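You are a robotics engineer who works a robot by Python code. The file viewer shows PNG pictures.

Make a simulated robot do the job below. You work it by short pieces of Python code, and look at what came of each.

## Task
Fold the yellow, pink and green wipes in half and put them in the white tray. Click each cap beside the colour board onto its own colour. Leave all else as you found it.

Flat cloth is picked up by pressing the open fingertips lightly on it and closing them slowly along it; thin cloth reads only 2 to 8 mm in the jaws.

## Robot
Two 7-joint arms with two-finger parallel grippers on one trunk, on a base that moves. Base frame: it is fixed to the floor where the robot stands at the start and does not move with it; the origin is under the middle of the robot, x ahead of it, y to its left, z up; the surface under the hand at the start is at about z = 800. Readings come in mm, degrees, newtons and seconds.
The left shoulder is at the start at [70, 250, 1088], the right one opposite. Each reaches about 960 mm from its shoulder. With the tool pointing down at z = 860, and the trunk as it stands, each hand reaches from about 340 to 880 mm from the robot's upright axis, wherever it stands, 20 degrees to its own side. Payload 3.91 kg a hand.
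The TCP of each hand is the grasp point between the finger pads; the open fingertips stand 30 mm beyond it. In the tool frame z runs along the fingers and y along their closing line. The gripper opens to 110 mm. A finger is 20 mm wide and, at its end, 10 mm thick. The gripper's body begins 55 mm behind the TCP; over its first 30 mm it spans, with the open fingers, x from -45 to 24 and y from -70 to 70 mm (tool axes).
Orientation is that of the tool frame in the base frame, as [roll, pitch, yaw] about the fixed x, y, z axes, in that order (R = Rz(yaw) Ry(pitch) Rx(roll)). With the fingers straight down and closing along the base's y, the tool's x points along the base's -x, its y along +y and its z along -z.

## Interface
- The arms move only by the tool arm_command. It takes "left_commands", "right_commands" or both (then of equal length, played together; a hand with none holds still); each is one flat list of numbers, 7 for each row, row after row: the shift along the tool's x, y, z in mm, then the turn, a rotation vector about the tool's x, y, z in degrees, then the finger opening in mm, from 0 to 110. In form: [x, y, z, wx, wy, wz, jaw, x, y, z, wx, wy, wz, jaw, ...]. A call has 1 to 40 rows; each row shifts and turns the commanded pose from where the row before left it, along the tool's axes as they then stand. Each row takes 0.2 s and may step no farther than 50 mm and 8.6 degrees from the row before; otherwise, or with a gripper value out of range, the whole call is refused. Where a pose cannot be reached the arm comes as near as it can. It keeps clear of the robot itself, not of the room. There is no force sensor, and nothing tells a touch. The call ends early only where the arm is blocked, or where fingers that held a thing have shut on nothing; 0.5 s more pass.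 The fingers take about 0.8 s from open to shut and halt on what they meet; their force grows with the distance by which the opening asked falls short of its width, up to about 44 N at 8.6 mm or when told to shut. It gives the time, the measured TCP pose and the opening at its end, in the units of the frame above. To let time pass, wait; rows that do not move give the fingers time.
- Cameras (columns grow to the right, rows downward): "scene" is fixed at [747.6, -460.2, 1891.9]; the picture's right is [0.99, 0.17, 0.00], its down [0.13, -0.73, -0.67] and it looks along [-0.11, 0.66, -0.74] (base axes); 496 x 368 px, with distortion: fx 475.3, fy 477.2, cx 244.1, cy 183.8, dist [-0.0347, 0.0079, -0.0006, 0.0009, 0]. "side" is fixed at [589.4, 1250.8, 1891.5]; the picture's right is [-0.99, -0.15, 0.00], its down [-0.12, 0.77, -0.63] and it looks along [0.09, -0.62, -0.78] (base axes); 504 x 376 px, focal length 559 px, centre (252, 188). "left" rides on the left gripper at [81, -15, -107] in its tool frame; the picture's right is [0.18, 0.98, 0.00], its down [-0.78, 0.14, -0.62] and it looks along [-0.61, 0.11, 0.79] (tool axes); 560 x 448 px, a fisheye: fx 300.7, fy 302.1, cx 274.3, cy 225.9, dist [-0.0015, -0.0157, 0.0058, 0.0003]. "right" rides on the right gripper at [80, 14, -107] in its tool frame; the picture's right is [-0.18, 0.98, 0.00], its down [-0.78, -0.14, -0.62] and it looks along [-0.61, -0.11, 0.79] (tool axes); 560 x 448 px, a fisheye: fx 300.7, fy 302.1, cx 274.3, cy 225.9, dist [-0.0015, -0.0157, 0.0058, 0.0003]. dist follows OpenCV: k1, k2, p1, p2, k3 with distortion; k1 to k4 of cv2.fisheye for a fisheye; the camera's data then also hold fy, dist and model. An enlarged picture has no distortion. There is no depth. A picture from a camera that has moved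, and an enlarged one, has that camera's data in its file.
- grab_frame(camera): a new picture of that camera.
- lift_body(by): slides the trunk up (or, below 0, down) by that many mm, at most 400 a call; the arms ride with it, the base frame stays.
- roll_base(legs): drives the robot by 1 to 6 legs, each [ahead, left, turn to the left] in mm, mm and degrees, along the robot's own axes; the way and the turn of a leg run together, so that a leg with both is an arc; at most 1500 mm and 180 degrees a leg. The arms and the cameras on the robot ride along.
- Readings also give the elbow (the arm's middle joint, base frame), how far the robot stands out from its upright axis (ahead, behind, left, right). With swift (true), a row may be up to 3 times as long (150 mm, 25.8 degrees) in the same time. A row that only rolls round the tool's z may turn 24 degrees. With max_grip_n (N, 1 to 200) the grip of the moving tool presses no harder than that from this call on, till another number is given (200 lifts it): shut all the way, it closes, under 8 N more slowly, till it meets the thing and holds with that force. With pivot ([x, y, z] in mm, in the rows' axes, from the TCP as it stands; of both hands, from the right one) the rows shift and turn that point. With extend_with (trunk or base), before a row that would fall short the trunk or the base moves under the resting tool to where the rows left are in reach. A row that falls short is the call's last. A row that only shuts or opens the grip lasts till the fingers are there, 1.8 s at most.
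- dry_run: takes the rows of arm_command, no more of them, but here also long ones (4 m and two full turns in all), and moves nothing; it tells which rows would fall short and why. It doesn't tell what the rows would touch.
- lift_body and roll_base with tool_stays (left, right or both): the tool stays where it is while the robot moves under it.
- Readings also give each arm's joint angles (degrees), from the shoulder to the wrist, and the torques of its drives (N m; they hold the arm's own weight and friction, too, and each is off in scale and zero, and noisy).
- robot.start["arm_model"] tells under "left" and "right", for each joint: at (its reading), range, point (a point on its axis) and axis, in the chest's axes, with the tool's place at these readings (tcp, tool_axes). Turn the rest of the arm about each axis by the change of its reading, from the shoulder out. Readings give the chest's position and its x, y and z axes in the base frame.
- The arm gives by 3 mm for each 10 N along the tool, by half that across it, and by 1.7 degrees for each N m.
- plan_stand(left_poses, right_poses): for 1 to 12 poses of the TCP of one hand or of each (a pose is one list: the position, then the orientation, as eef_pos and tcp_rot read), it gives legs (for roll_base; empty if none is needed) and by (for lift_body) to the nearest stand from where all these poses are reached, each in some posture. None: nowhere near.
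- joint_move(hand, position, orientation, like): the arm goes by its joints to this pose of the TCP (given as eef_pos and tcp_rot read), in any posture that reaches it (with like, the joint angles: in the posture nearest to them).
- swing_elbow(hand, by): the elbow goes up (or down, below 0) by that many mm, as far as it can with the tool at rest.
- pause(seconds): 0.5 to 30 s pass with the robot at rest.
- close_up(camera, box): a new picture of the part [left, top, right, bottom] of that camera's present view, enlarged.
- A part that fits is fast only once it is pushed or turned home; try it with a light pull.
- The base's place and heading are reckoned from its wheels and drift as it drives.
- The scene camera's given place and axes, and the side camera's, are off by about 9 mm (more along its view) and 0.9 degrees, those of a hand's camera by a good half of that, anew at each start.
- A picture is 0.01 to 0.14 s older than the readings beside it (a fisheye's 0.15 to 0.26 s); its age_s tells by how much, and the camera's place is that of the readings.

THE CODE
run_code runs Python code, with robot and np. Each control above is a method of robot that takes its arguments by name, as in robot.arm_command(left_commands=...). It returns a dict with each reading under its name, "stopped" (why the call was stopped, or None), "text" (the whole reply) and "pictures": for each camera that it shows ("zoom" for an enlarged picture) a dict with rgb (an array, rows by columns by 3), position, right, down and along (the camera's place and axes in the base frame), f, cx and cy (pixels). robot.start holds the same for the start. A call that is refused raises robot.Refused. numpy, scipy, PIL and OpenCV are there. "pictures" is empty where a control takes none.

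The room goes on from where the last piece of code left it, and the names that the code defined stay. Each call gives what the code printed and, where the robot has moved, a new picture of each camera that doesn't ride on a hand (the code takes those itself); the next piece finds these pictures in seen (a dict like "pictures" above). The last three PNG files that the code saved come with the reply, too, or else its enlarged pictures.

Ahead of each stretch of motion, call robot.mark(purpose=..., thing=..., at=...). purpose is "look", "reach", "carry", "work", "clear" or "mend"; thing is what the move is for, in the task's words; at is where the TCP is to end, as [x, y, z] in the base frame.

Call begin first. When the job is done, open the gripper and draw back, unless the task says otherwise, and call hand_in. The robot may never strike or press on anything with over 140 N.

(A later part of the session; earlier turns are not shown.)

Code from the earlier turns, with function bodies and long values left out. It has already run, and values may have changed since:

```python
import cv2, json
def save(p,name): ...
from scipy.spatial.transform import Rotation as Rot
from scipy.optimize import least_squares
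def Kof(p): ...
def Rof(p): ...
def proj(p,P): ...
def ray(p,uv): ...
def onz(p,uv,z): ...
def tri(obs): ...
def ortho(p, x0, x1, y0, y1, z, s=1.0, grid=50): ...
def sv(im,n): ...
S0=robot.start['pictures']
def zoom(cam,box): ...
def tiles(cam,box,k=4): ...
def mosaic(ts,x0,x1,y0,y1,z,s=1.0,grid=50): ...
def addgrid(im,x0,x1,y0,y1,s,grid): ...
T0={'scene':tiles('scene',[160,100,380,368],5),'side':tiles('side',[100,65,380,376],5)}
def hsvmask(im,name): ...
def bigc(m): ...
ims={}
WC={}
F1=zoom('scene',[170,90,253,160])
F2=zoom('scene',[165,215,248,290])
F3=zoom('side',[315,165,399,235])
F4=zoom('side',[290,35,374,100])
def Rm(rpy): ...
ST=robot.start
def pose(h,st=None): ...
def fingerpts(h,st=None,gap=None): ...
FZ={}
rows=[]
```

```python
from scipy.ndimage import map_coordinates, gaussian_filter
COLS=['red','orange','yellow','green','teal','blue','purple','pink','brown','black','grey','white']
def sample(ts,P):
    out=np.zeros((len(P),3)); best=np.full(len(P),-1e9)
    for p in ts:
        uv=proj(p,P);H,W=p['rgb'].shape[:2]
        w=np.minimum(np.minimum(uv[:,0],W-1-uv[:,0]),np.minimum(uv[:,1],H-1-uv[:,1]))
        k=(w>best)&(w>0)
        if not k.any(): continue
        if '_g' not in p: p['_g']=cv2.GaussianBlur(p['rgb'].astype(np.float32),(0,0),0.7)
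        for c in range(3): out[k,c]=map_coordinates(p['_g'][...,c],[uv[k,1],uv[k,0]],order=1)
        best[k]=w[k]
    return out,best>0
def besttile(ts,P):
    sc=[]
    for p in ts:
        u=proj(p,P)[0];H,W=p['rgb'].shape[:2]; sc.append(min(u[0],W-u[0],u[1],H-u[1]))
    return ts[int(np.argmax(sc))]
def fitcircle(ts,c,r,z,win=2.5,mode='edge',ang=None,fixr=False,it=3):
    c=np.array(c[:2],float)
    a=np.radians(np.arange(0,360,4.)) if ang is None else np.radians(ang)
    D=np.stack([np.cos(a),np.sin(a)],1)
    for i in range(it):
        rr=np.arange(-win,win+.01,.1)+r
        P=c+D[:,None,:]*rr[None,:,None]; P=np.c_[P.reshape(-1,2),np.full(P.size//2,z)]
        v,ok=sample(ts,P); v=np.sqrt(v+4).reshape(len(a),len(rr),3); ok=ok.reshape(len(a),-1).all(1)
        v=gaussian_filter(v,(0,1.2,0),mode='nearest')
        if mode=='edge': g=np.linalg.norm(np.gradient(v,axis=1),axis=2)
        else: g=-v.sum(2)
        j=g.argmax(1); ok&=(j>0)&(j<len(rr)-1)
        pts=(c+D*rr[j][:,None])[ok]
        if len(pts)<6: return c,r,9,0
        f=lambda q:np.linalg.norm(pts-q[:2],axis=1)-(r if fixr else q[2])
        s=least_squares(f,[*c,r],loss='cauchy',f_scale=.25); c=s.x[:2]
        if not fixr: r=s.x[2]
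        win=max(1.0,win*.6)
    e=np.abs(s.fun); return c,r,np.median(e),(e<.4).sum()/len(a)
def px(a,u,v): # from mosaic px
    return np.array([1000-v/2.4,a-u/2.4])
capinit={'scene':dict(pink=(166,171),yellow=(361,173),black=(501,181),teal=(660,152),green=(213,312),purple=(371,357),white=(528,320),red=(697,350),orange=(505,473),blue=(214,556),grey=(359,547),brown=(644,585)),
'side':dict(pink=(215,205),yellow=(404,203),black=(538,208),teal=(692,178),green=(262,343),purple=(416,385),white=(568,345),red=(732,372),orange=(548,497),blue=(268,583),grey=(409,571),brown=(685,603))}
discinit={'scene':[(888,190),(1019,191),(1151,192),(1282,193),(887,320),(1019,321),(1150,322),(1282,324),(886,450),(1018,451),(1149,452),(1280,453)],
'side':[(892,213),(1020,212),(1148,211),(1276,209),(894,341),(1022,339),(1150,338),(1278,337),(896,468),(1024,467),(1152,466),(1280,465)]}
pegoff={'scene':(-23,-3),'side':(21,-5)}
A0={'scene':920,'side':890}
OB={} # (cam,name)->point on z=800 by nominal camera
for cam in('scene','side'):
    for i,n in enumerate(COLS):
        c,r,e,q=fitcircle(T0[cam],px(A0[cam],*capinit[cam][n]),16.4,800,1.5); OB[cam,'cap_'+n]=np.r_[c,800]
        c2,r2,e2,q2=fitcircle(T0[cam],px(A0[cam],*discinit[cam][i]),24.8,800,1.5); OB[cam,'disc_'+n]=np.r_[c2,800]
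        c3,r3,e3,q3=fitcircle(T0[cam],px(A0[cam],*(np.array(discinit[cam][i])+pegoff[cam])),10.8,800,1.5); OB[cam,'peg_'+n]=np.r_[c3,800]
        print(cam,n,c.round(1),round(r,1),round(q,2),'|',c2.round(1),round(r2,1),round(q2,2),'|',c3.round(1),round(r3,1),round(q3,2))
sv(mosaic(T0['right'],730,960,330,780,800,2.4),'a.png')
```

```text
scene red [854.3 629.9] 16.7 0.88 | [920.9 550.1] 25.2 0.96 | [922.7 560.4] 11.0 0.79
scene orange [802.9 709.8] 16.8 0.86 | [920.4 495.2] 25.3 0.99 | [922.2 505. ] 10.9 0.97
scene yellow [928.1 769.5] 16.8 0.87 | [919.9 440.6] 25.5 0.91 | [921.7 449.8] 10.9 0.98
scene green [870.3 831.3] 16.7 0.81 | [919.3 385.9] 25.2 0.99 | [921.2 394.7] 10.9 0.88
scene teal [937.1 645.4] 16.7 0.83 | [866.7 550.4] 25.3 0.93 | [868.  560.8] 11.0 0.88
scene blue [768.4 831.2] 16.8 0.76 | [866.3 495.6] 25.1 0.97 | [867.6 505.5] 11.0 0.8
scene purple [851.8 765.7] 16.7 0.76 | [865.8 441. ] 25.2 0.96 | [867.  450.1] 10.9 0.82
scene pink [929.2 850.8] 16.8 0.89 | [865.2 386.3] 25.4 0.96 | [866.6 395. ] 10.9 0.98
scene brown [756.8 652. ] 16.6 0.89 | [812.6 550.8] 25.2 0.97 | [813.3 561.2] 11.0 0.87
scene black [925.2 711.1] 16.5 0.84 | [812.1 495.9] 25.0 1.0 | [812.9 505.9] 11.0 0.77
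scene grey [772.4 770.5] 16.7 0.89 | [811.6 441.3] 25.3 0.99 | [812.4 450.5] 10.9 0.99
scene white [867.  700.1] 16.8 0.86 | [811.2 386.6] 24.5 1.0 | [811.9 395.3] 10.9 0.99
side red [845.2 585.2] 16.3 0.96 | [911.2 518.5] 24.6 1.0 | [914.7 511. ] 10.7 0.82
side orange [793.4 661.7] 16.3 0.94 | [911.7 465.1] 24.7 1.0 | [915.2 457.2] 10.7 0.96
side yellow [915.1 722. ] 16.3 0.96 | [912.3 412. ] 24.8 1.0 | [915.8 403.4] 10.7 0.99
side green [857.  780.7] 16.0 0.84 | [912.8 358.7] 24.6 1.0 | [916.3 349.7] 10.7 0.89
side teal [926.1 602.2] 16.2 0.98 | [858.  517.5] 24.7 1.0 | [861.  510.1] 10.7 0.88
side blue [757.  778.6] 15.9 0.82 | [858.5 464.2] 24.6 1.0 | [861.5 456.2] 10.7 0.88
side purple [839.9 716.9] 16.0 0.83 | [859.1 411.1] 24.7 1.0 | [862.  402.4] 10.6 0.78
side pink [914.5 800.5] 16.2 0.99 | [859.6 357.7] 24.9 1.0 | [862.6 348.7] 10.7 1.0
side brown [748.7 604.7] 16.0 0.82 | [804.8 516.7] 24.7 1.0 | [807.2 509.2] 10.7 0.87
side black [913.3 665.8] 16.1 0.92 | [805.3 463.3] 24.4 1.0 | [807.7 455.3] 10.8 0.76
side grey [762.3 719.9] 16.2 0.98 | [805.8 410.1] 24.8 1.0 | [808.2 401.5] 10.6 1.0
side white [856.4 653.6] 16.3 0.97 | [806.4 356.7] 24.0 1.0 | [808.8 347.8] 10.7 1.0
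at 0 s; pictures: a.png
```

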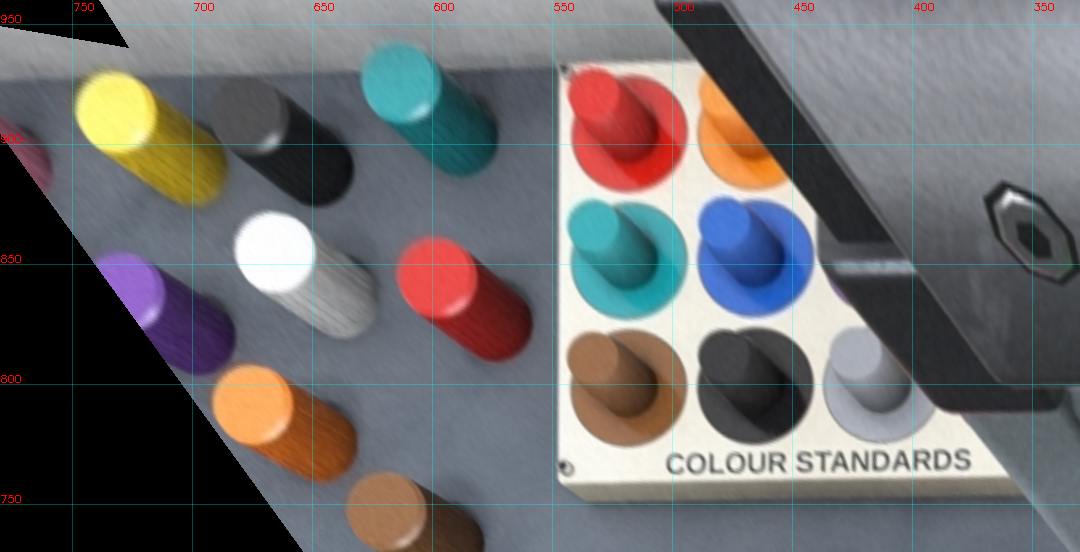

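```python
def px2(u,v): return np.array([960-v/2.4,780-u/2.4])
for n,uv in dict(yellow=(116,111),teal=(402,83),white=(274,252),red=(437,278),orange=(253,404),brown=(387,512)).items():
    c,r,e,q=fitcircle(T0['right'],px2(*uv),16.6,800,1.5); print(n,c,r,q); OB['right','cap_'+n]=np.r_[c,800]
for n,uv in dict(red=(629,133),teal=(629,260),blue=(755,259),brown=(628,387),black=(755,386)).items():
    c,r,e,q=fitcircle(T0['right'],px2(*uv),24.2,800,1.5); print(n,c,r,q); OB['right','disc_'+n]=np.r_[c,800]
for n,uv in dict(red=(594,94),teal=(594,225),blue=(724,223),brown=(593,357),black=(724,356),grey=(856,353)).items():
    c,r,e,q=fitcircle(T0['right'],px2(*uv),10.8,800,1.5,ang=np.arange(-70,150,4.)); print(n,c,r,q); OB['right','peg_'+n]=np.r_[c,800]
good={'scene':'yellow:fl,fr,nl,nr pink:fl,fr,nl green:fl,fr','side':'yellow:fl,fr,nr pink:fl,fr,nl green:fl,fr,nr','left':'yellow:nl,nr pink:nl,nr green:fr,nl','right':'yellow:fr pink:fl,nr green:fr,nl,nr'}
for cam,s in good.items():
    for t in s.split():
        w,cs=t.split(':')
        for c in cs.split(','): OB[cam,'w_%s_%s'%(w,c)]=WC[cam,w,c]
# views: name -> dict(cam, pos, R(cam axes), toolpose)
VIEWS={}
for cam in T0:
    t=T0[cam][0]; VIEWS[cam]=dict(cam=cam,pos=np.array(t['position'],float),R=Rof(t),tool=pose(cam) if cam in('left','right') else None,base=0)
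OBS=[] # (view, feature, dir in camera frame, sigma mm)
def addobs(view,feat,P,sig):
    V=VIEWS[view]; d=V['R']@(P-V['pos']); OBS.append((view,feat,d/np.linalg.norm(d),sig))
for (cam,f),P in OB.items(): addobs(cam,f,P,0.7 if f.startswith('w_') else 0.3)
FO=[] # finger obs in hand cams: (hand, sign, xsign, gap, dir)
def camdir(z,uv): return Rof(z)@ray(z,uv)[0]
for h,i,s,x,uv in[('left',0,-1,1,(336,215)),('left',0,-1,-1,(341,418)),('left',1,1,1,(228,177)),('left',1,1,-1,(145,351)),('right',0,-1,1,(322,185)),('right',0,-1,-1,(403,361)),('right',1,1,1,(182,212)),('right',1,1,-1,(172,403))]:
    FO.append((h,s,x,110.0,camdir(FZ[h,i],uv)))
print(FZ['left',0]['rgb'].shape)
TIP=[('scene','left',[0,-63,29.5],camdir(F1,(249,307))),('scene','right',[0,-63,29.5],camdir(F2,(222,325))),('side','left',[0,63,29.5],camdir(F3,(222,320))),('side','right',[0,63,29.5],camdir(F4,(232,341)))]
MOUNT={}
for h in('left','right'):
    p,R=pose(h); V=VIEWS[h]; MOUNT[h]=(R.T@(V['pos']-p),V['R']@R)  # pos in tool, cam axes in tool
    print(h,MOUNT[h])
def rv(w): return Rot.from_rotvec(np.radians(w)).as_matrix()
def solve(verbose=True):
    feats=sorted({o[1] for o in OBS}); hv=[v for v in VIEWS if VIEWS[v]['tool'] is not None]
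    idx={};n=0;x0=[]
    def add(k,v):
        nonlocal n; idx[k]=slice(n,n+len(v)); n+=len(v); x0.extend(v)
    for c in('scene','side','left','right'): add('c_'+c,[0]*6)
    for v in hv: add('v_'+v,[0]*6)
    add('z',[800,8,14,18]); add('pw',[9.6]); 
    for f in feats:
        o=[o for o in OBS if o[1]==f][0];V=VIEWS[o[0]];d=o[2]@V['R'];P=V['pos']+d*(805-V['pos'][2])/d[2]; add(f,list(P[:2]))
    def toolp(x,v):
        p,R=VIEWS[v]['tool'];e=x[idx['v_'+v]]; return p+e[:3],rv(e[3:])@R
    def mount(x,h):
        e=x[idx['c_'+h]]; return MOUNT[h][0]+e[:3],MOUNT[h][1]@rv(e[3:]).T
    def camp(x,v):
        V=VIEWS[v]
        if V['tool'] is None:
            e=x[idx['c_'+V['cam']]]; return V['pos']+e[:3],V['R']@rv(e[3:]).T
        p,R=toolp(x,v); mp,mR=mount(x,V['cam']); return p+R@mp,mR@R.T
    def P3(x,f):
        z=x[idx['z']]; zz=z[0]+{'w':.5,'disc':z[1],'peg':z[1]+z[2],'cap':z[3]}[f.split('_')[0]]
        return np.r_[x[idx[f]],zz]
    def err(C,d):
        return C-d*(C@d)
    def res(x):
        cp={v:camp(x,v) for v in VIEWS}; r=[]
        for v,f,d,s in OBS: r.append(err(cp[v][1]@(P3(x,f)-cp[v][0]),d)/s)
        for h,s,xs,g,d in FO:
            mp,mR=mount(x,h); r.append(err(mR@(np.array([xs*x[idx['pw']][0],s*g/2,30])-mp),d)/.3)
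        for c,h,pt,d in TIP:
            p,R=toolp(x,h); r.append(err(cp[c][1]@(p+R@np.array(pt)-cp[c][0]),d)/1.5)
        for c in('scene','side'): e=x[idx['c_'+c]]; r+= [e[:3]/7,e[3:]/.6]
        for c in('left','right'): e=x[idx['c_'+c]]; r+= [e[:3]/4,e[3:]/.4]
        for v in hv: e=x[idx['v_'+v]]; r+= [e[:3]/2.,e[3:]/.3]
        r.append([(x[idx['pw']][0]-9.7)/.5])
        return np.concatenate(r)
    s=least_squares(res,np.array(x0,float),loss='soft_l1',f_scale=2.0); x=s.x
    cov=np.linalg.inv(s.jac.T@s.jac); sd=np.sqrt(np.diag(cov))
    if verbose:
        for k in idx:
            if k[:2] in('c_','v_') or k in('z','pw'): print(k,x[idx[k]].round(2),sd[idx[k]].round(2))
        rr=np.linalg.norm(s.fun[:3*(len(OBS)+len(FO)+len(TIP))].reshape(-1,3),axis=1)
        print('rms',np.sqrt((rr**2).mean()),[(OBS[i][:2],round(rr[i],1)) for i in range(len(OBS)) if rr[i]>2], rr[len(OBS):].round(1))
    return dict(P={f:P3(x,f) for f in feats},cam={v:camp(x,v) for v in VIEWS},mount={h:mount(x,h) for h in MOUNT},z=x[idx['z']])
B=solve()
for f,P in B['P'].items(): print(f,P.round(1))
```

```text
yellow [913.07469426 731.93290008] 17.054808412235918 0.5111111111111111
teal [924.74071841 612.62443879] 16.17526605976486 0.6333333333333333
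white [855.25242301 665.65078253] 17.147311596910487 0.4666666666666667
red [844.54217036 597.99194051] 17.11432302442129 0.5666666666666667
orange [791.43340796 674.73818465] 16.780881722873385 0.5444444444444444
brown [747.53201137 619.03272757] 16.771458764690635 0.6555555555555556
red [905.01541154 518.25235085] 24.101516465822794 0.5888888888888889
teal [851.74701725 518.42382934] 24.560781231615596 0.5555555555555556
blue [852.71609111 465.61249562] 24.309677725762505 0.6555555555555556
brown [798.60811103 518.4167344 ] 24.412355377434988 0.6555555555555556
black [799.71451927 465.90717489] 24.289743305934373 0.6111111111111112
red [919.46976519 531.77759808] 11.351863597733223 0.5818181818181818
teal [865.56356572 532.77804181] 10.979870863314929 0.7636363636363637
blue [866.81642923 478.3623598 ] 10.672565859469165 0.8363636363636363
brown [810.619524   532.97207122] 10.940051023828401 0.8363636363636363
black [810.87514208 477.2360772 ] 11.759521236797635 0.6909090909090909
grey [812.86492003 423.11383142] 11.284029360069363 0.7818181818181819
(560, 560, 3)
left (array([  80.32618422,  -15.92405886, -106.41272705]), array([[ 1.80025898e-01,  9.83661776e-01,  4.32811950e-04],
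       [-7.74192054e-01,  1.41960980e-01, -6.16825537e-01],
       [-6.06809146e-01,  1.10709492e-01,  7.87099783e-01]]))
right (array([  80.43587331,   14.00920996, -106.30932377]), array([[-0.17641345,  0.98431556,  0.0010798 ],
       [-0.77434463, -0.13810411, -0.61750923],
       [-0.60767482, -0.10977307,  0.78656289]]))
c_scene [-4.    6.45 -4.02 -0.83  0.04  0.5 ] [3.4  3.42 3.93 0.09 0.1  0.18]
c_side [-5.69 -7.04 -4.26 -0.01 -0.41 -0.53] [3.73 3.83 3.95 0.1  0.12 0.18]
c_left [-6.73 -1.78 -3.14  0.16  0.05  0.21] [0.76 0.81 0.56 0.24 0.29 0.17]
c_right [ 1.05 -0.9   0.31 -0.33 -0.22  0.11] [0.66 0.81 0.54 0.23 0.26 0.17]
v_left [-0.7  -2.14 -0.08  0.06  0.16 -0.26] [1.61 1.84 1.52 0.23 0.26 0.22]
v_right [ 1.53  2.2   0.74  0.23 -0.17 -0.07] [1.65 1.84 1.52 0.23 0.25 0.21]
z [800.4    9.73  10.72  15.38] [1.91 0.33 0.13 0.36]
pw [9.68] [0.12]
rms 0.6019366562313186 [(('right', 'peg_red'), np.float64(2.2)), (('right', 'peg_black'), np.float64(2.3))] [0.3 0.5 0.5 0.2 0.3 0.3 0.4 0.3 1.8 2.3 0.8 1.3]
cap_black [904.7 665.1 815.8]
cap_blue [752.  778.  815.8]
cap_brown [742.3 607.1 815.8]
cap_green [850.4 778.9 815.8]
cap_grey [756.5 720.2 815.8]
cap_orange [786.5 662.7 815.8]
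cap_pink [907.1 797.7 815.8]
cap_purple [833.1 716.4 815.8]
cap_red [837.  586.9 815.8]
cap_teal [916.7 602.4 815.8]
cap_white [848.6 654.  815.8]
cap_yellow [906.9 720.5 815.8]
disc_black [797.7 463.4 810.1]
disc_blue [850.4 463.5 810.1]
disc_brown [797.6 516.1 810.1]
disc_green [903.2 358.2 810.1]
disc_grey [797.7 410.8 810.1]
disc_orange [903.1 463.6 810.1]
disc_pink [850.5 358.1 810.1]
disc_purple [850.4 410.9 810.1]
disc_red [903.2 516.4 810.1]
disc_teal [850.4 516.3 810.1]
disc_white [797.7 358.  810.1]
disc_yellow [903.2 411.  810.1]
peg_black [797.7 463.3 820.8]
peg_blue [850.5 463.6 820.8]
peg_brown [797.6 516.2 820.8]
peg_green [903.4 358.4 820.8]
peg_grey [797.8 410.6 820.8]
peg_orange [903.2 463.7 820.8]
peg_pink [850.6 358.2 820.8]
peg_purple [850.5 410.8 820.8]
peg_red [903.1 516.3 820.8]
peg_teal [850.4 516.3 820.8]
peg_white [797.9 358.1 820.8]
peg_yellow [903.3 411.  820.8]
w_green_fl [723.1 255.3 800.9]
w_green_fr [719.1   7.1 800.9]
w_green_nl [472.9 261.8 800.9]
w_green_nr [468.6  13.3 800.9]
w_pink_fl [722.5 538.2 800.9]
w_pink_fr [718.5 290.5 800.9]
w_pink_nl [472.2 545.1 800.9]
w_pink_nr [469.  297.2 800.9]
w_yellow_fl [722.1 821.9 800.9]
w_yellow_fr [718.  573.9 800.9]
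w_yellow_nl [472.5 827.1 800.9]
w_yellow_nr [468.3 580.6 800.9]
at 0 s; pictures: none, as the robot has not moved
```

```python
def setcam(p,pos,R):
    q=dict(p); q['position']=np.array(pos); q['right'],q['down'],q['along']=R; return q
def fixf(p,cam): return setcam(p,*B['cam'][cam])
TC={c:[fixf(t,c) for t in T0[c]] for c in T0}
sv(np.hstack([mosaic(TC['scene'],720,990,-50,350,800,1.8),mosaic(TC['side'],720,990,-50,350,800,1.8)]),'a.png')
sv(np.hstack([mosaic(TC['scene'],720,990,-50,350,830,1.8),mosaic(TC['side'],720,990,-50,350,830,1.8)]),'b.png')
Z1=fixf(zoom('scene',[330,0,430,74]),'scene');Z2=fixf(zoom('scene',[320,300,412,368]),'scene');Z3=fixf(zoom('side',[170,0,290,90]),'side');Z4=fixf(zoom('side',[0,200,120,290]),'side')
sv(np.vstack([np.hstack([Z1['rgb'][:366,:496],Z2['rgb'][:366,:496]]),np.hstack([Z3['rgb'][:366,:496],Z4['rgb'][:366,:496]])]),'c.png')
```

```text
at 0 s; pictures: a.png, b.png, c.png
```

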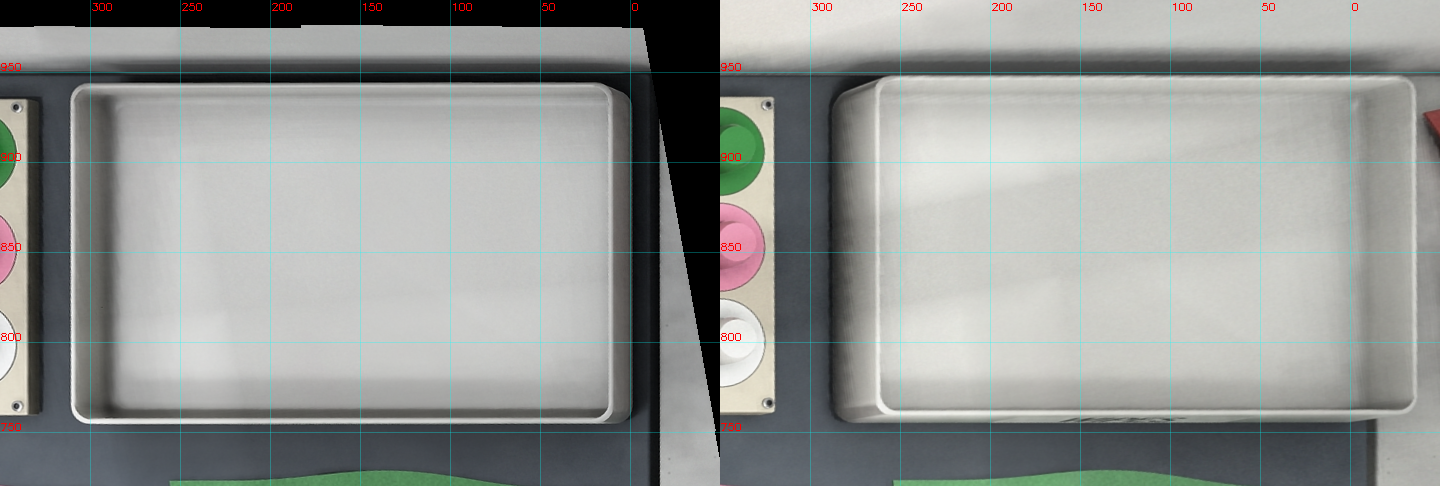

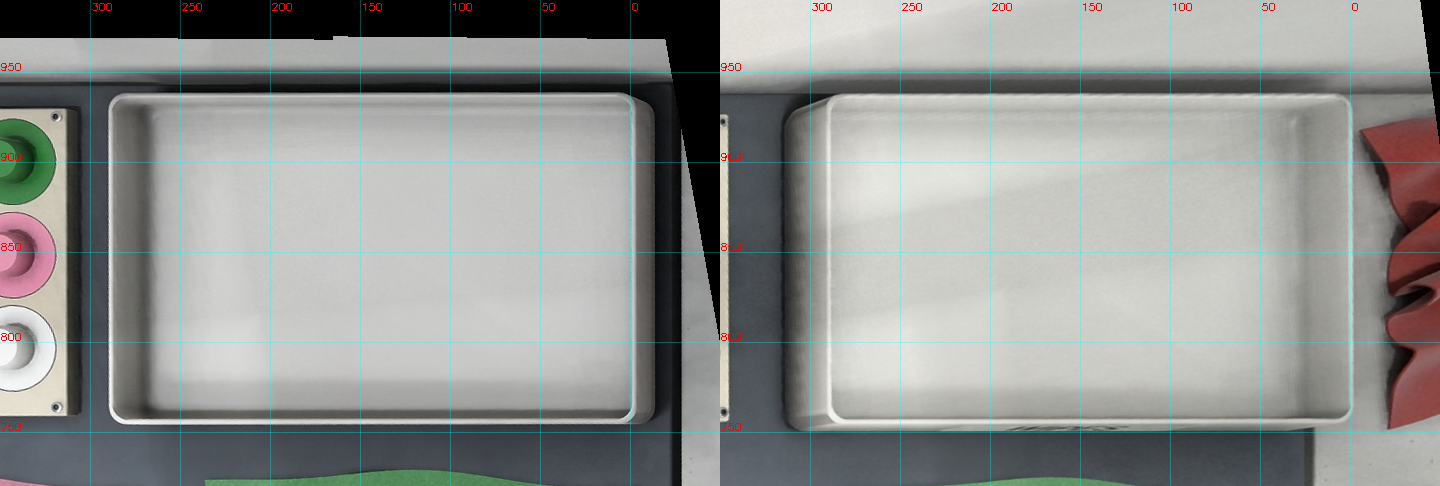

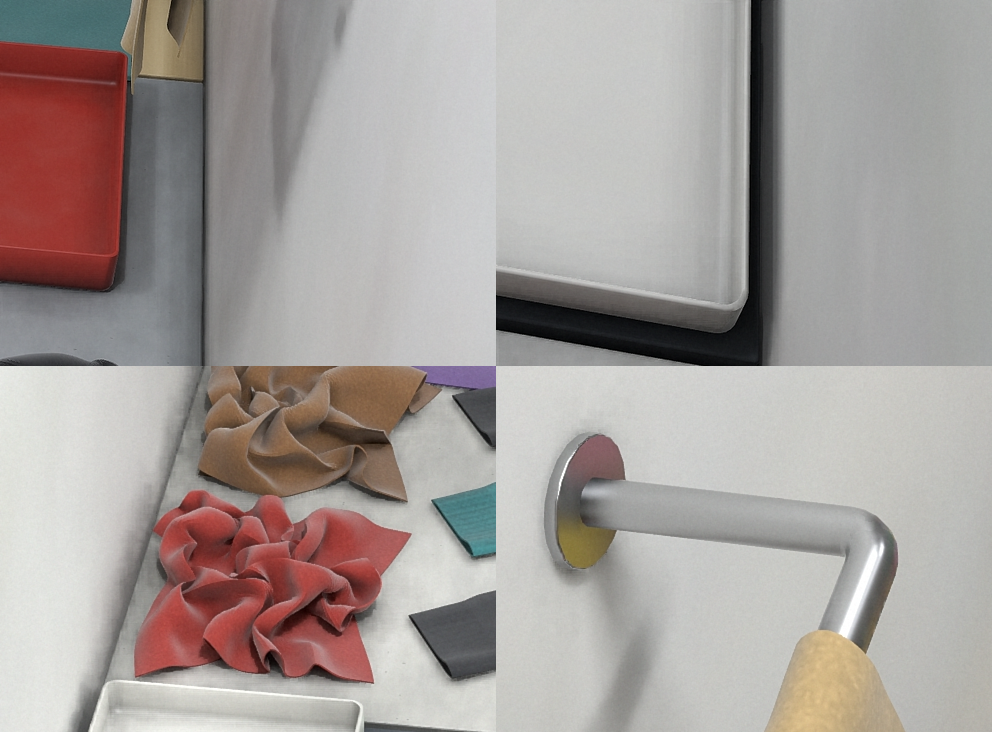

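```python
SC=fixf(S0['scene'],'scene'); SD=fixf(S0['side'],'side')
def onx(p,uv,x):
    d=ray(p,uv); t=(x-p['position'][0])/d[:,0]; return p['position']+d*t[:,None]
for wx in(948,955,965,980,1000):
    P=onx(Z4,(585-496,500-366),wx)[0]
    d=ray(Z4,(872-496,535-366))[0]; t=(P[2]-Z4['position'][2])/d[2]; Q=Z4['position']+d*t
    tw=onx(SD,[(110,325),(100,374)],Q[0]); tt=onz(SD,(75,268),Q[2])
    print(wx,P.round(),proj(SC,P).round(),'elbow',Q.round(),proj(SC,Q).round(),'towel start',tt.round(),'low',tw.round(),proj(SC,tw).round())
sv(np.hstack([zoom('side',[0,240,182,376])['rgb'][:368],zoom('scene',[330,0,496,123])['rgb'][:368]]),'a.png')
sv(np.hstack([zoom('side',[320,100,504,376])['rgb'][:368],zoom('scene',[0,200,226,368])['rgb'][:368]]),'b.png')
```

```text
948 [ 948.  874. 1281.] [[405. -19.]] elbow [ 854.  874. 1281.] [[370. -22.]] towel start [[ 859.  916. 1281.]] low [[ 854.  909. 1103.]
 [ 854.  975. 1078.]] [[359.  30.]
 [358.  26.]]
955 [ 955.  867. 1269.] [[406. -13.]] elbow [ 859.  867. 1269.] [[371. -16.]] towel start [[ 865.  910. 1269.]] low [[ 859.  902. 1088.]
 [ 859.  970. 1063.]] [[360.  35.]
 [359.  31.]]
965 [ 965.  856. 1253.] [[409.  -5.]] elbow [ 867.  857. 1253.] [[373.  -8.]] towel start [[ 872.  901. 1253.]] low [[ 867.  893. 1067.]
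 [ 867.  962. 1040.]] [[361.  43.]
 [360.  39.]]
980 [ 980.  841. 1228.] [[412.   6.]] elbow [ 878.  841. 1228.] [[375.   3.]] towel start [[ 883.  888. 1228.]] low [[ 878.  879. 1034.]
 [ 878.  951. 1007.]] [[363.  55.]
 [361.  50.]]
1000 [1000.  821. 1195.] [[417.  22.]] elbow [ 892.  821. 1195.] [[378.  18.]] towel start [[ 899.  870. 1195.]] low [[892. 861. 991.]
 [892. 936. 963.]] [[365.  71.]
 [363.  64.]]
at 0 s; pictures: a.png, b.png
```

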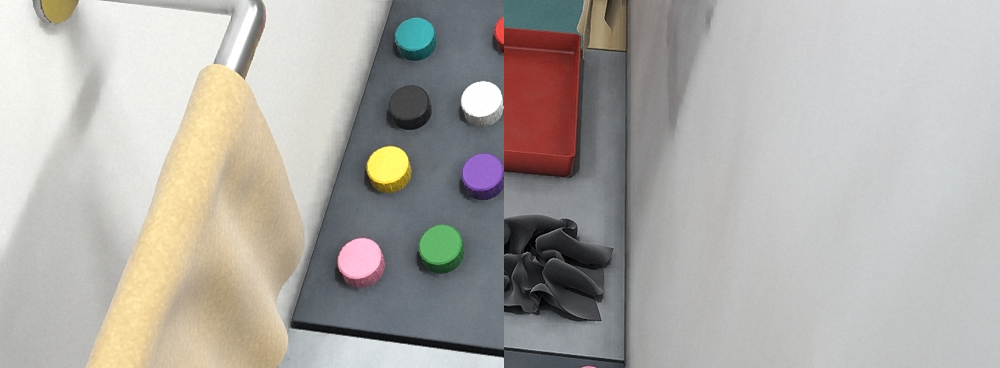

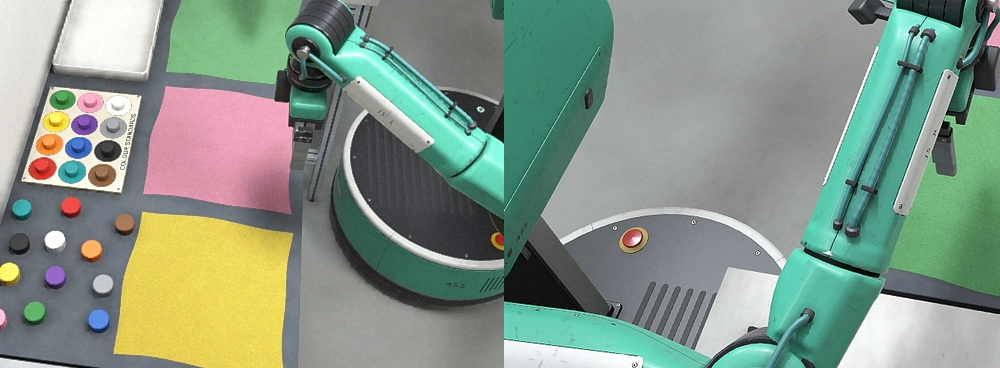

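```python
AM=robot.start['arm_model']
def fk(h,q):
    m=AM[h]; T=np.eye(4); pts=[]
    for i in range(7):
        a=np.array(m['axis'][i]);a=a/np.linalg.norm(a);p=np.array(m['point'][i])
        pts.append(T[:3,:3]@p+T[:3,3])
        R=Rot.from_rotvec(a*np.radians(q[i]-m['at'][i])).as_matrix(); M=np.eye(4);M[:3,:3]=R;M[:3,3]=p-R@p; T=T@M
    return T[:3,:3]@np.array(m['tcp'])+T[:3,3],T[:3,:3]@np.array(m['tool_axes']).T,pts
def ik(h,P,R,chest,q0=None):
    m=AM[h]; q0=np.array(q0 if q0 is not None else m['at'],float); lo,hi=np.array(m['range']).T
    def f(q):
        p,r,_=fk(h,q); return np.r_[(p+chest-P),np.degrees(Rot.from_matrix(r@R.T).as_rotvec())*5,(q-q0)*.02]
    s=least_squares(f,np.clip(q0,lo+3.1,hi-3.1),bounds=(lo+3,hi-3)); return s.x,np.linalg.norm(s.fun[:6]),fk(h,s.x)[2][3]+chest
R0=np.diag([-1.,1,-1])
def Rt(yaw=0,tilt=0): # tilt: fingers point forward (+x) by tilt
    return rv([0,-tilt,0])@rv([0,0,yaw])@R0
print(Rt(-90,25).round(2))
def tcp(tip,R,d=30): return np.array(tip,float)-R[:,2]*d
for bx,by,bz in[(110,330,0),(110,330,90)]:
    ch=np.array([4+bx,2+by,1087+bz]); print(bx,by,bz)
    for h,yaw,dy in(('left',-90,102),('right',90,-102)):
        q=None
        for tip,t in[((595,700+dy,800),0),((595,700+dy,950),10),((750,420+dy,960),20),((900,144+dy,950),25),((810,144+dy,815),35),((595,417+dy,800),0),((595,133+dy,800),0),((595,133+dy,950),10)]:
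            R=Rt(yaw,t); q,e,el=ik(h,tcp(tip,R),R,ch,q); print(h,tip,t,q.round(),round(e,1),el.round())
    q=None
    for tip in[(742,607,805),(907,798,805),(903,358,815),(798,358,815)]:
        R=Rt(0,20); q,e,el=ik('left',tcp(tip,R),R,ch,q); print('cap',tip,q.round(),round(e,1),el.round())
# base outline
for z in (250,300,350):
    print(z,onz(SD,[(387,210),(400,250),(440,280),(480,290),(410,178)],z).round()[:,:2].tolist())
```

```text
[[-0.    0.91  0.42]
 [ 1.    0.    0.  ]
 [-0.    0.42 -0.91]]
110 330 0
left (595, 802, 800) 0 [ 40.  76. -44. 110.  79. -91. -61.] 0.0 [ 262.  965. 1015.]
left (595, 802, 950) 10 [ 51.  81. -35. 116.  87. -99. -59.] 0.0 [ 247.  973. 1056.]
left (750, 522, 960) 20 [  71.   36.  -53.  104.   62. -108.  -36.] 0.0 [501. 800. 994.]
left (900, 246, 950) 25 [ 84.  -6. -65.  51.  49. -90. -40.] 0.0 [ 575.  519. 1056.]
left (810, 246, 815) 35 [ 68.   4. -74.  81.  32. -88. -20.] 0.0 [553. 588. 942.]
left (595, 519, 800) 0 [  59.   44.  -64.  119.   72. -103.  -22.] 0.0 [441. 847. 943.]
left (595, 235, 800) 0 [  65.    4.  -73.   96.   66. -106.   -5.] 0.0 [545. 589. 923.]
left (595, 235, 950) 10 [  81.    3.  -69.  102.   74. -112.    3.] 0.0 [ 577.  581. 1035.]
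right (595, 598, 800) 0 [ 74. -20. -82.  66.  71. -96.  -6.] 0.0 [537. 233. 990.]
right (595, 598, 950) 10 [  90.  -20.  -78.   72.   76. -102.   -0.] 0.0 [ 549.  235. 1094.]
right (750, 318, 960) 20 [ 89.  18. -78.  94.  71. -97. -18.] 0.0 [ 566.  -27. 1088.]
right (900, 42, 950) 25 [ 87.  39. -76.  76.  70. -81. -54.] 0.0 [ 503. -157. 1076.]
right (810, 42, 815) 35 [ 71.  52. -79. 103.  50. -67. -35.] 0.0 [ 427. -225. 1007.]
right (595, 315, 800) 0 [ 74.  22. -83. 109.  77. -96.  -5.] 0.0 [545. -51. 986.]
right (595, 31, 800) 0 [ 72.  63. -80. 120.  80. -89. -34.] 0.0 [ 374. -266. 1029.]
right (595, 31, 950) 10 [ 85.  65. -71. 126.  88. -98. -30.] 0.0 [ 367. -275. 1078.]
cap (742, 607, 805) [ 49.  45. -47. 106.  52. -93.  44.] 0.0 [410. 854. 910.]
cap (907, 798, 805) [ 63.  40. -45.  58.  56. -80.   7.] 0.0 [466. 827. 958.]
cap (903, 358, 815) [ 68.   5. -56.  60.  40. -89.  42.] 0.0 [554. 597. 947.]
cap (798, 358, 815) [  60.   12.  -57.   86.   40. -100.   54.] 0.0 [527. 649. 901.]
110 330 90
left (595, 802, 800) 0 [ 35.  73. -50. 106.  73. -81. -62.] 0.0 [ 265.  959. 1081.]
left (595, 802, 950) 10 [ 42.  84. -41. 117.  81. -85. -59.] 0.0 [ 230.  976. 1147.]
left (750, 522, 960) 20 [ 64.  38. -57. 106.  56. -99. -36.] 0.0 [ 478.  811. 1044.]
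left (900, 246, 950) 25 [ 76.  -5. -67.  52.  44. -84. -39.] 0.0 [ 568.  523. 1094.]
left (810, 246, 815) 35 [ 60.   3. -76.  76.  26. -80. -20.] 0.0 [531. 584. 986.]
left (595, 519, 800) 0 [ 52.  44. -69. 115.  63. -94. -25.] 0.0 [ 421.  846. 1002.]
left (595, 235, 800) 0 [  57.    5.  -76.   92.   57. -100.   -9.] 0.0 [519. 593. 965.]
left (595, 235, 950) 10 [  68.    3.  -70.  103.   61. -112.   -1.] 0.0 [ 554.  581. 1035.]
right (595, 598, 800) 0 [ 68. -20. -89.  62.  68. -88.  -8.] 0.0 [ 523.  235. 1040.]
right (595, 598, 950) 10 [ 80. -19. -82.  74.  68. -98.  -0.] 0.0 [ 546.  231. 1118.]
right (750, 318, 960) 20 [ 81.  19. -81.  95.  63. -92. -16.] 0.0 [ 561.  -32. 1124.]
right (900, 42, 950) 25 [ 80.  40. -78.  77.  66. -74. -52.] 0.0 [ 497. -160. 1126.]
right (810, 42, 815) 35 [ 63.  50. -80.  98.  42. -60. -32.] 0.0 [ 424. -215. 1056.]
right (595, 315, 800) 0 [ 64.  22. -84. 105.  66. -92.  -8.] 0.0 [ 522.  -48. 1013.]
right (595, 31, 800) 0 [ 62.  60. -82. 115.  71. -82. -35.] 0.0 [ 371. -258. 1079.]
right (595, 31, 950) 10 [ 74.  66. -73. 127.  77. -91. -31.] 0.0 [ 355. -278. 1132.]
cap (742, 607, 805) [ 42.  44. -50. 102.  45. -84.  43.] 0.0 [389. 848. 966.]
cap (907, 798, 805) [ 57.  37. -45.  53.  54. -72.   5.] 0.0 [ 461.  812. 1013.]
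cap (903, 358, 815) [ 61.   3. -56.  55.  36. -81.  41.] 0.0 [537. 587. 997.]
cap (798, 358, 815) [ 53.  12. -58.  82.  33. -92.  53.] 0.0 [501. 645. 948.]
250 [[281.0, -32.0], [238.0, 136.0], [110.0, 237.0], [-17.0, 256.0], [193.0, -198.0]]
300 [[290.0, 7.0], [249.0, 170.0], [124.0, 267.0], [1.0, 287.0], [205.0, -154.0]]
350 [[300.0, 46.0], [259.0, 203.0], [139.0, 298.0], [19.0, 317.0], [217.0, -110.0]]
at 0 s; pictures: none, as the robot has not moved
```

```python
def show(r):
    global ST; ST=r
    print('t',r['t'],'stopped',r['stopped'])
    for h in('left','right'): print(' ',h,r[h+'_eef_pos'],r[h+'_tcp_rot'],'gap',r[h+'_finger_gap'],'q',np.round(r[h+'_joint angles']).astype(int).tolist(),'el',np.round(r[h+'_elbow']).astype(int).tolist())
robot.mark(purpose='reach',thing='yellow wipe',at=[600,870,1004])
r=robot.lift_body(by=80,tool_stays='both'); show(r)
r=robot.roll_base(legs=[[115,355,0]]); show(r); print(r['text'])
```

```text
t 1.8 stopped None
  left [486.0, 516.7, 1002.7] [179.9, 0.0, -179.6] gap 110.1 q [45, 79, -35, 107, 86, -103, 24] el [143, 641, 1116]
  right [550.1, 114.4, 990.2] [-179.7, -0.1, -179.8] gap 110.1 q [74, -1, -68, 84, 71, -110, 78] el [457, -227, 1064]
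t 4.8 stopped None
  left [604.6, 866.5, 1004.1] [179.9, 0.1, 179.8] gap 110.1 q [45, 79, -35, 107, 86, -103, 24] el [263, 995, 1116]
  right [665.1, 463.5, 991.7] [-179.8, -0.1, 179.6] gap 110.1 q [74, -1, -68, 84, 71, -110, 78] el [568, 124, 1065]
t: 4.8
left_eef_pos: [604.6, 866.5, 1004.1]
left_tcp_rot: [179.9, 0.1, 179.8]
left_finger_gap: 110.1
left_joint angles: [45.2, 79.2, -34.6, 107.3, 85.7, -102.6, 24.1]
left_joint torques: [12.58, 12.31, 8.3, 0.13, -0.22, -0.33, -0.08]
left_elbow: [262.9, 994.9, 1116.1]
right_eef_pos: [665.1, 463.5, 991.7]
right_tcp_rot: [-179.8, -0.1, 179.6]
right_finger_gap: 110.1
right_joint angles: [74.4, -0.7, -67.7, 84.1, 71.0, -109.9, 78.1]
right_joint torques: [23.45, -2.35, 8.66, 1.34, 0.0, 0.09, -0.2]
right_elbow: [568.1, 124.1, 1065.0]
trunk travel left (down, up): [-600.0, 340.0]
robot x, y, heading: [111.2, 357.5, -0.6]
stands out: [600.0, 290.0, 720.0, 310.0]
chest position: [117.9, 357.7, 1164.7]
chest axes: [[0.9999, -0.0107, -0.0035], [0.0107, 0.9999, -0.002], [0.0035, 0.002, 1.0]]
at 5 s; pictures: scene, side
```

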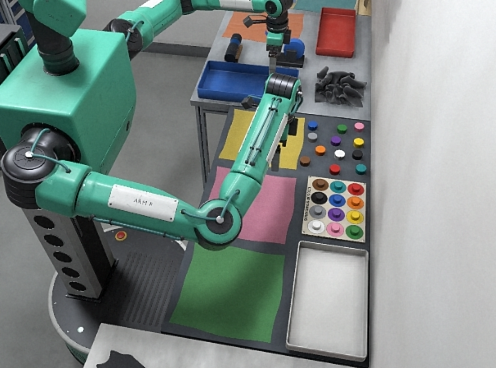

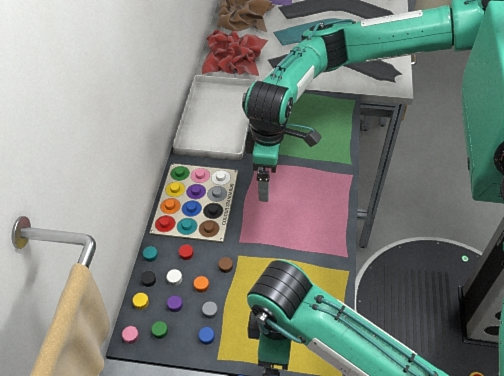

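```python
def handcam(h,st=None):
    p,R=pose(h,st); mp,mR=B['mount'][h]; return p+R@mp,mR@R.T
def hz(h,box): return setcam(zoom(h,box),*handcam(h))
def hfull(h): return setcam(robot.grab_frame(camera=h)['pictures'][h],*handcam(h))
def htiles(h,box=[0,0,560,330],k=3): return [setcam(t,*handcam(h)) for t in tiles(h,box,k)]
HL=htiles('left');HR=htiles('right')
sv(np.hstack([hfull('left')['rgb'],hfull('right')['rgb']]),'a.png')
sv(np.vstack([mosaic(HL,430,950,-30,900,801,1),mosaic(HR,430,950,-30,900,801,1)]),'b.png')
```

```text
at 5 s; pictures: a.png, b.png
```

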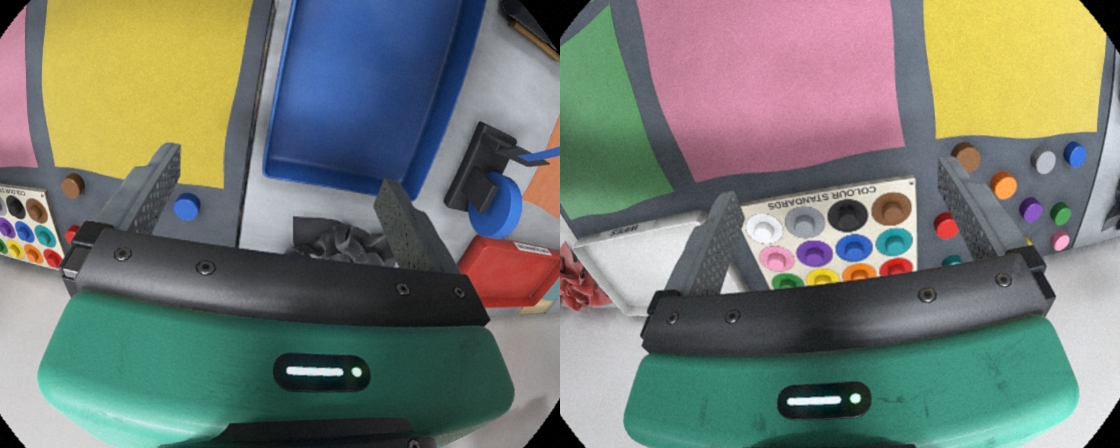

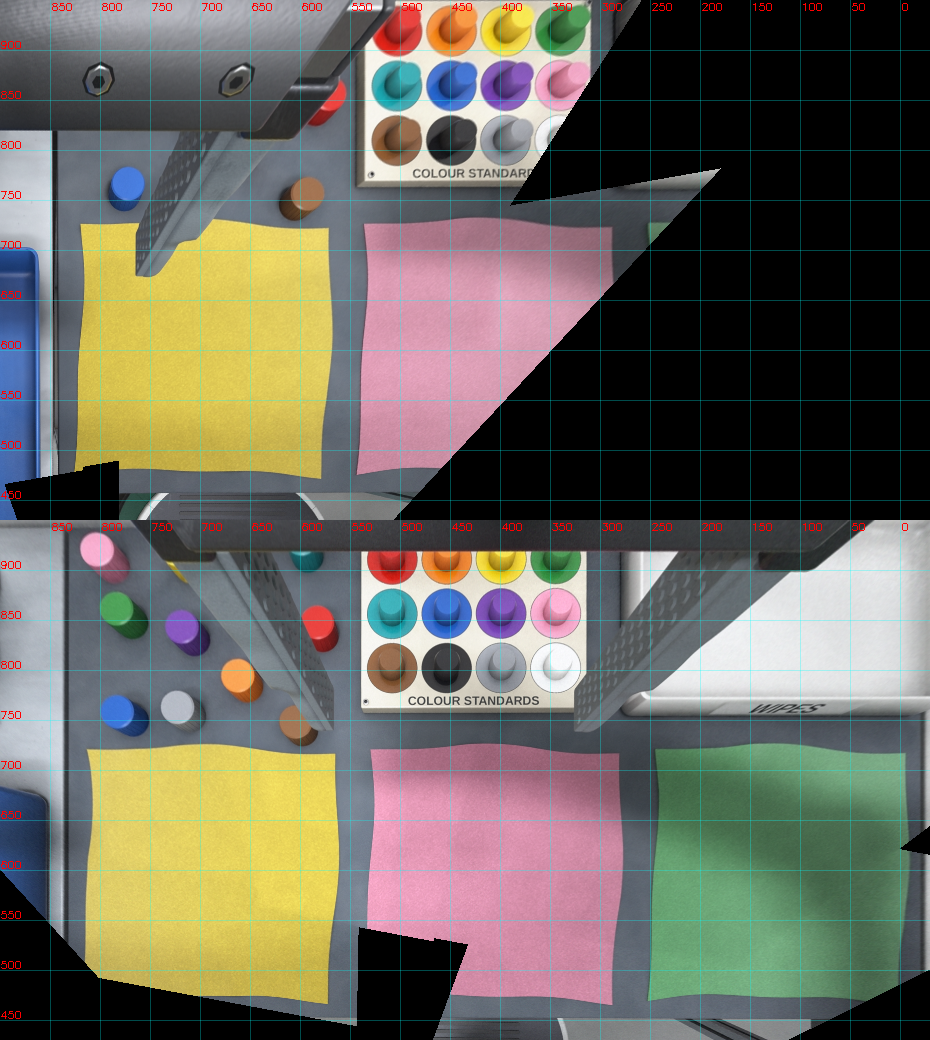

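```python
def corner(ts,f,off=(0,0),hw=16):
    _,w,cn=f.split('_'); P=B['P'][f]+np.r_[off,0]; s=5.
    x1=P[0]+hw;y1=P[1]+hw
    im=mosaic(ts,P[0]-hw,x1,P[1]-hw,y1,P[2],s,0); m=bigc(hsvmask(im,w)); r,c=np.nonzero(m)
    a,b={'fl':(1,1),'fr':(1,-1),'nl':(-1,1),'nr':(-1,-1)}[cn]
    X=x1-r/s;Y=y1-c/s;q=a*X+b*Y;k=q>q.max()-.4
    return np.array([X[k].mean()+a*.3,Y[k].mean()+b*.3,P[2]])
RAD={'cap':16.0,'disc':24.3,'peg':10.5}
def circ(ts,f,off=(0,0),win=4):
    P=B['P'][f]+np.r_[off,0]; r=RAD[f.split('_')[0]]
    ang=None
    if not f.startswith('disc'):
        v=P[:2]-ts[0]['position'][:2]; a0=np.degrees(np.arctan2(v[1],v[0])); 
    c,r2,e,q=fitcircle(ts,P,r,P[2],win,fixr=True,it=4)
    return np.r_[c,P[2]],q
def addview(name,h,ts,feats,off=(0,0),st=None,minq=.5,win=4):
    pos,R=np.array(ts[0]['position']),Rof(ts[0]); VIEWS[name]=dict(cam=h,pos=pos,R=R,tool=pose(h,st),base=1)
    OBS[:]=[o for o in OBS if o[0]!=name]
    for f in feats:
        if f.startswith('w_'): P=corner(ts,f,off);q=1
        else: P,q=circ(ts,f,off,win)
        print(name,f,(P-B['P'][f])[:2].round(1),round(q,2))
        if q>=minq: addobs(name,f,P,0.7 if f.startswith('w_') else 0.3)
addview('L1','left',HL,'w_yellow_fl w_yellow_fr w_yellow_nr w_pink_fl w_pink_fr w_pink_nl cap_blue cap_brown disc_brown disc_teal disc_blue disc_purple disc_grey disc_orange disc_yellow'.split(),off=(3,-2))
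addview('R1','right',HR,'w_yellow_fl w_yellow_fr w_yellow_nr w_pink_fl w_pink_fr w_pink_nr w_green_fl w_green_fr w_green_nl cap_blue cap_grey cap_green cap_pink cap_purple cap_orange disc_brown disc_teal disc_blue disc_purple disc_grey disc_black disc_pink'.split(),off=(-2,-9))
```

```text
L1 w_yellow_fl [ 4.6 -1.9] 1
L1 w_yellow_fr [ 4.3 -2.1] 1
L1 w_yellow_nr [ 3.8 -1.4] 1
L1 w_pink_fl [ 3.6 -1.4] 1
L1 w_pink_fr [ 3.8 -2.7] 1
L1 w_pink_nl [ 3.4 -0.5] 1
L1 cap_blue [ 3.6 -1.9] 0.93
L1 cap_brown [ 3.5 -2. ] 0.84
L1 disc_brown [ 4.  -2.4] 0.86
L1 disc_teal [ 4.5 -2.7] 0.78
L1 disc_blue [ 4.6 -2.9] 0.72
L1 disc_purple [ 4.7 -2.9] 0.79
L1 disc_grey [ 4.1 -2.1] 0.61
L1 disc_orange [ 5. -3.] 0.72
L1 disc_yellow [ 5.3 -2.9] 0.44
R1 w_yellow_fl [-0.9 -8.7] 1
R1 w_yellow_fr [-1.3 -8.7] 1
R1 w_yellow_nr [-1.8 -8.2] 1
R1 w_pink_fl [-1.5 -8.3] 1
R1 w_pink_fr [-1.3 -9.4] 1
R1 w_pink_nr [-3.3 -9.2] 1
R1 w_green_fl [-2.  -9.4] 1
R1 w_green_fr [ -2.5 -11.8] 1
R1 w_green_nl [-3.2 -8.2] 1
R1 cap_blue [ -2.  -10.1] 0.94
R1 cap_grey [-2.3 -9.5] 0.93
R1 cap_green [ -2.5 -10.2] 0.79
R1 cap_pink [ -3.  -10.6] 0.61
R1 cap_purple [-2.4 -9.8] 0.76
R1 cap_orange [-2.3 -9.2] 0.94
R1 disc_brown [-2.  -8.8] 0.99
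R1 disc_teal [-2.1 -9. ] 1.0
R1 disc_blue [-2. -9.] 1.0
R1 disc_purple [-1.9 -9.1] 1.0
R1 disc_grey [-1.8 -9.2] 0.67
R1 disc_black [-2.  -8.9] 0.99
R1 disc_pink [-2.2 -9.1] 0.58
at 5 s; pictures: none, as the robot has not moved
```

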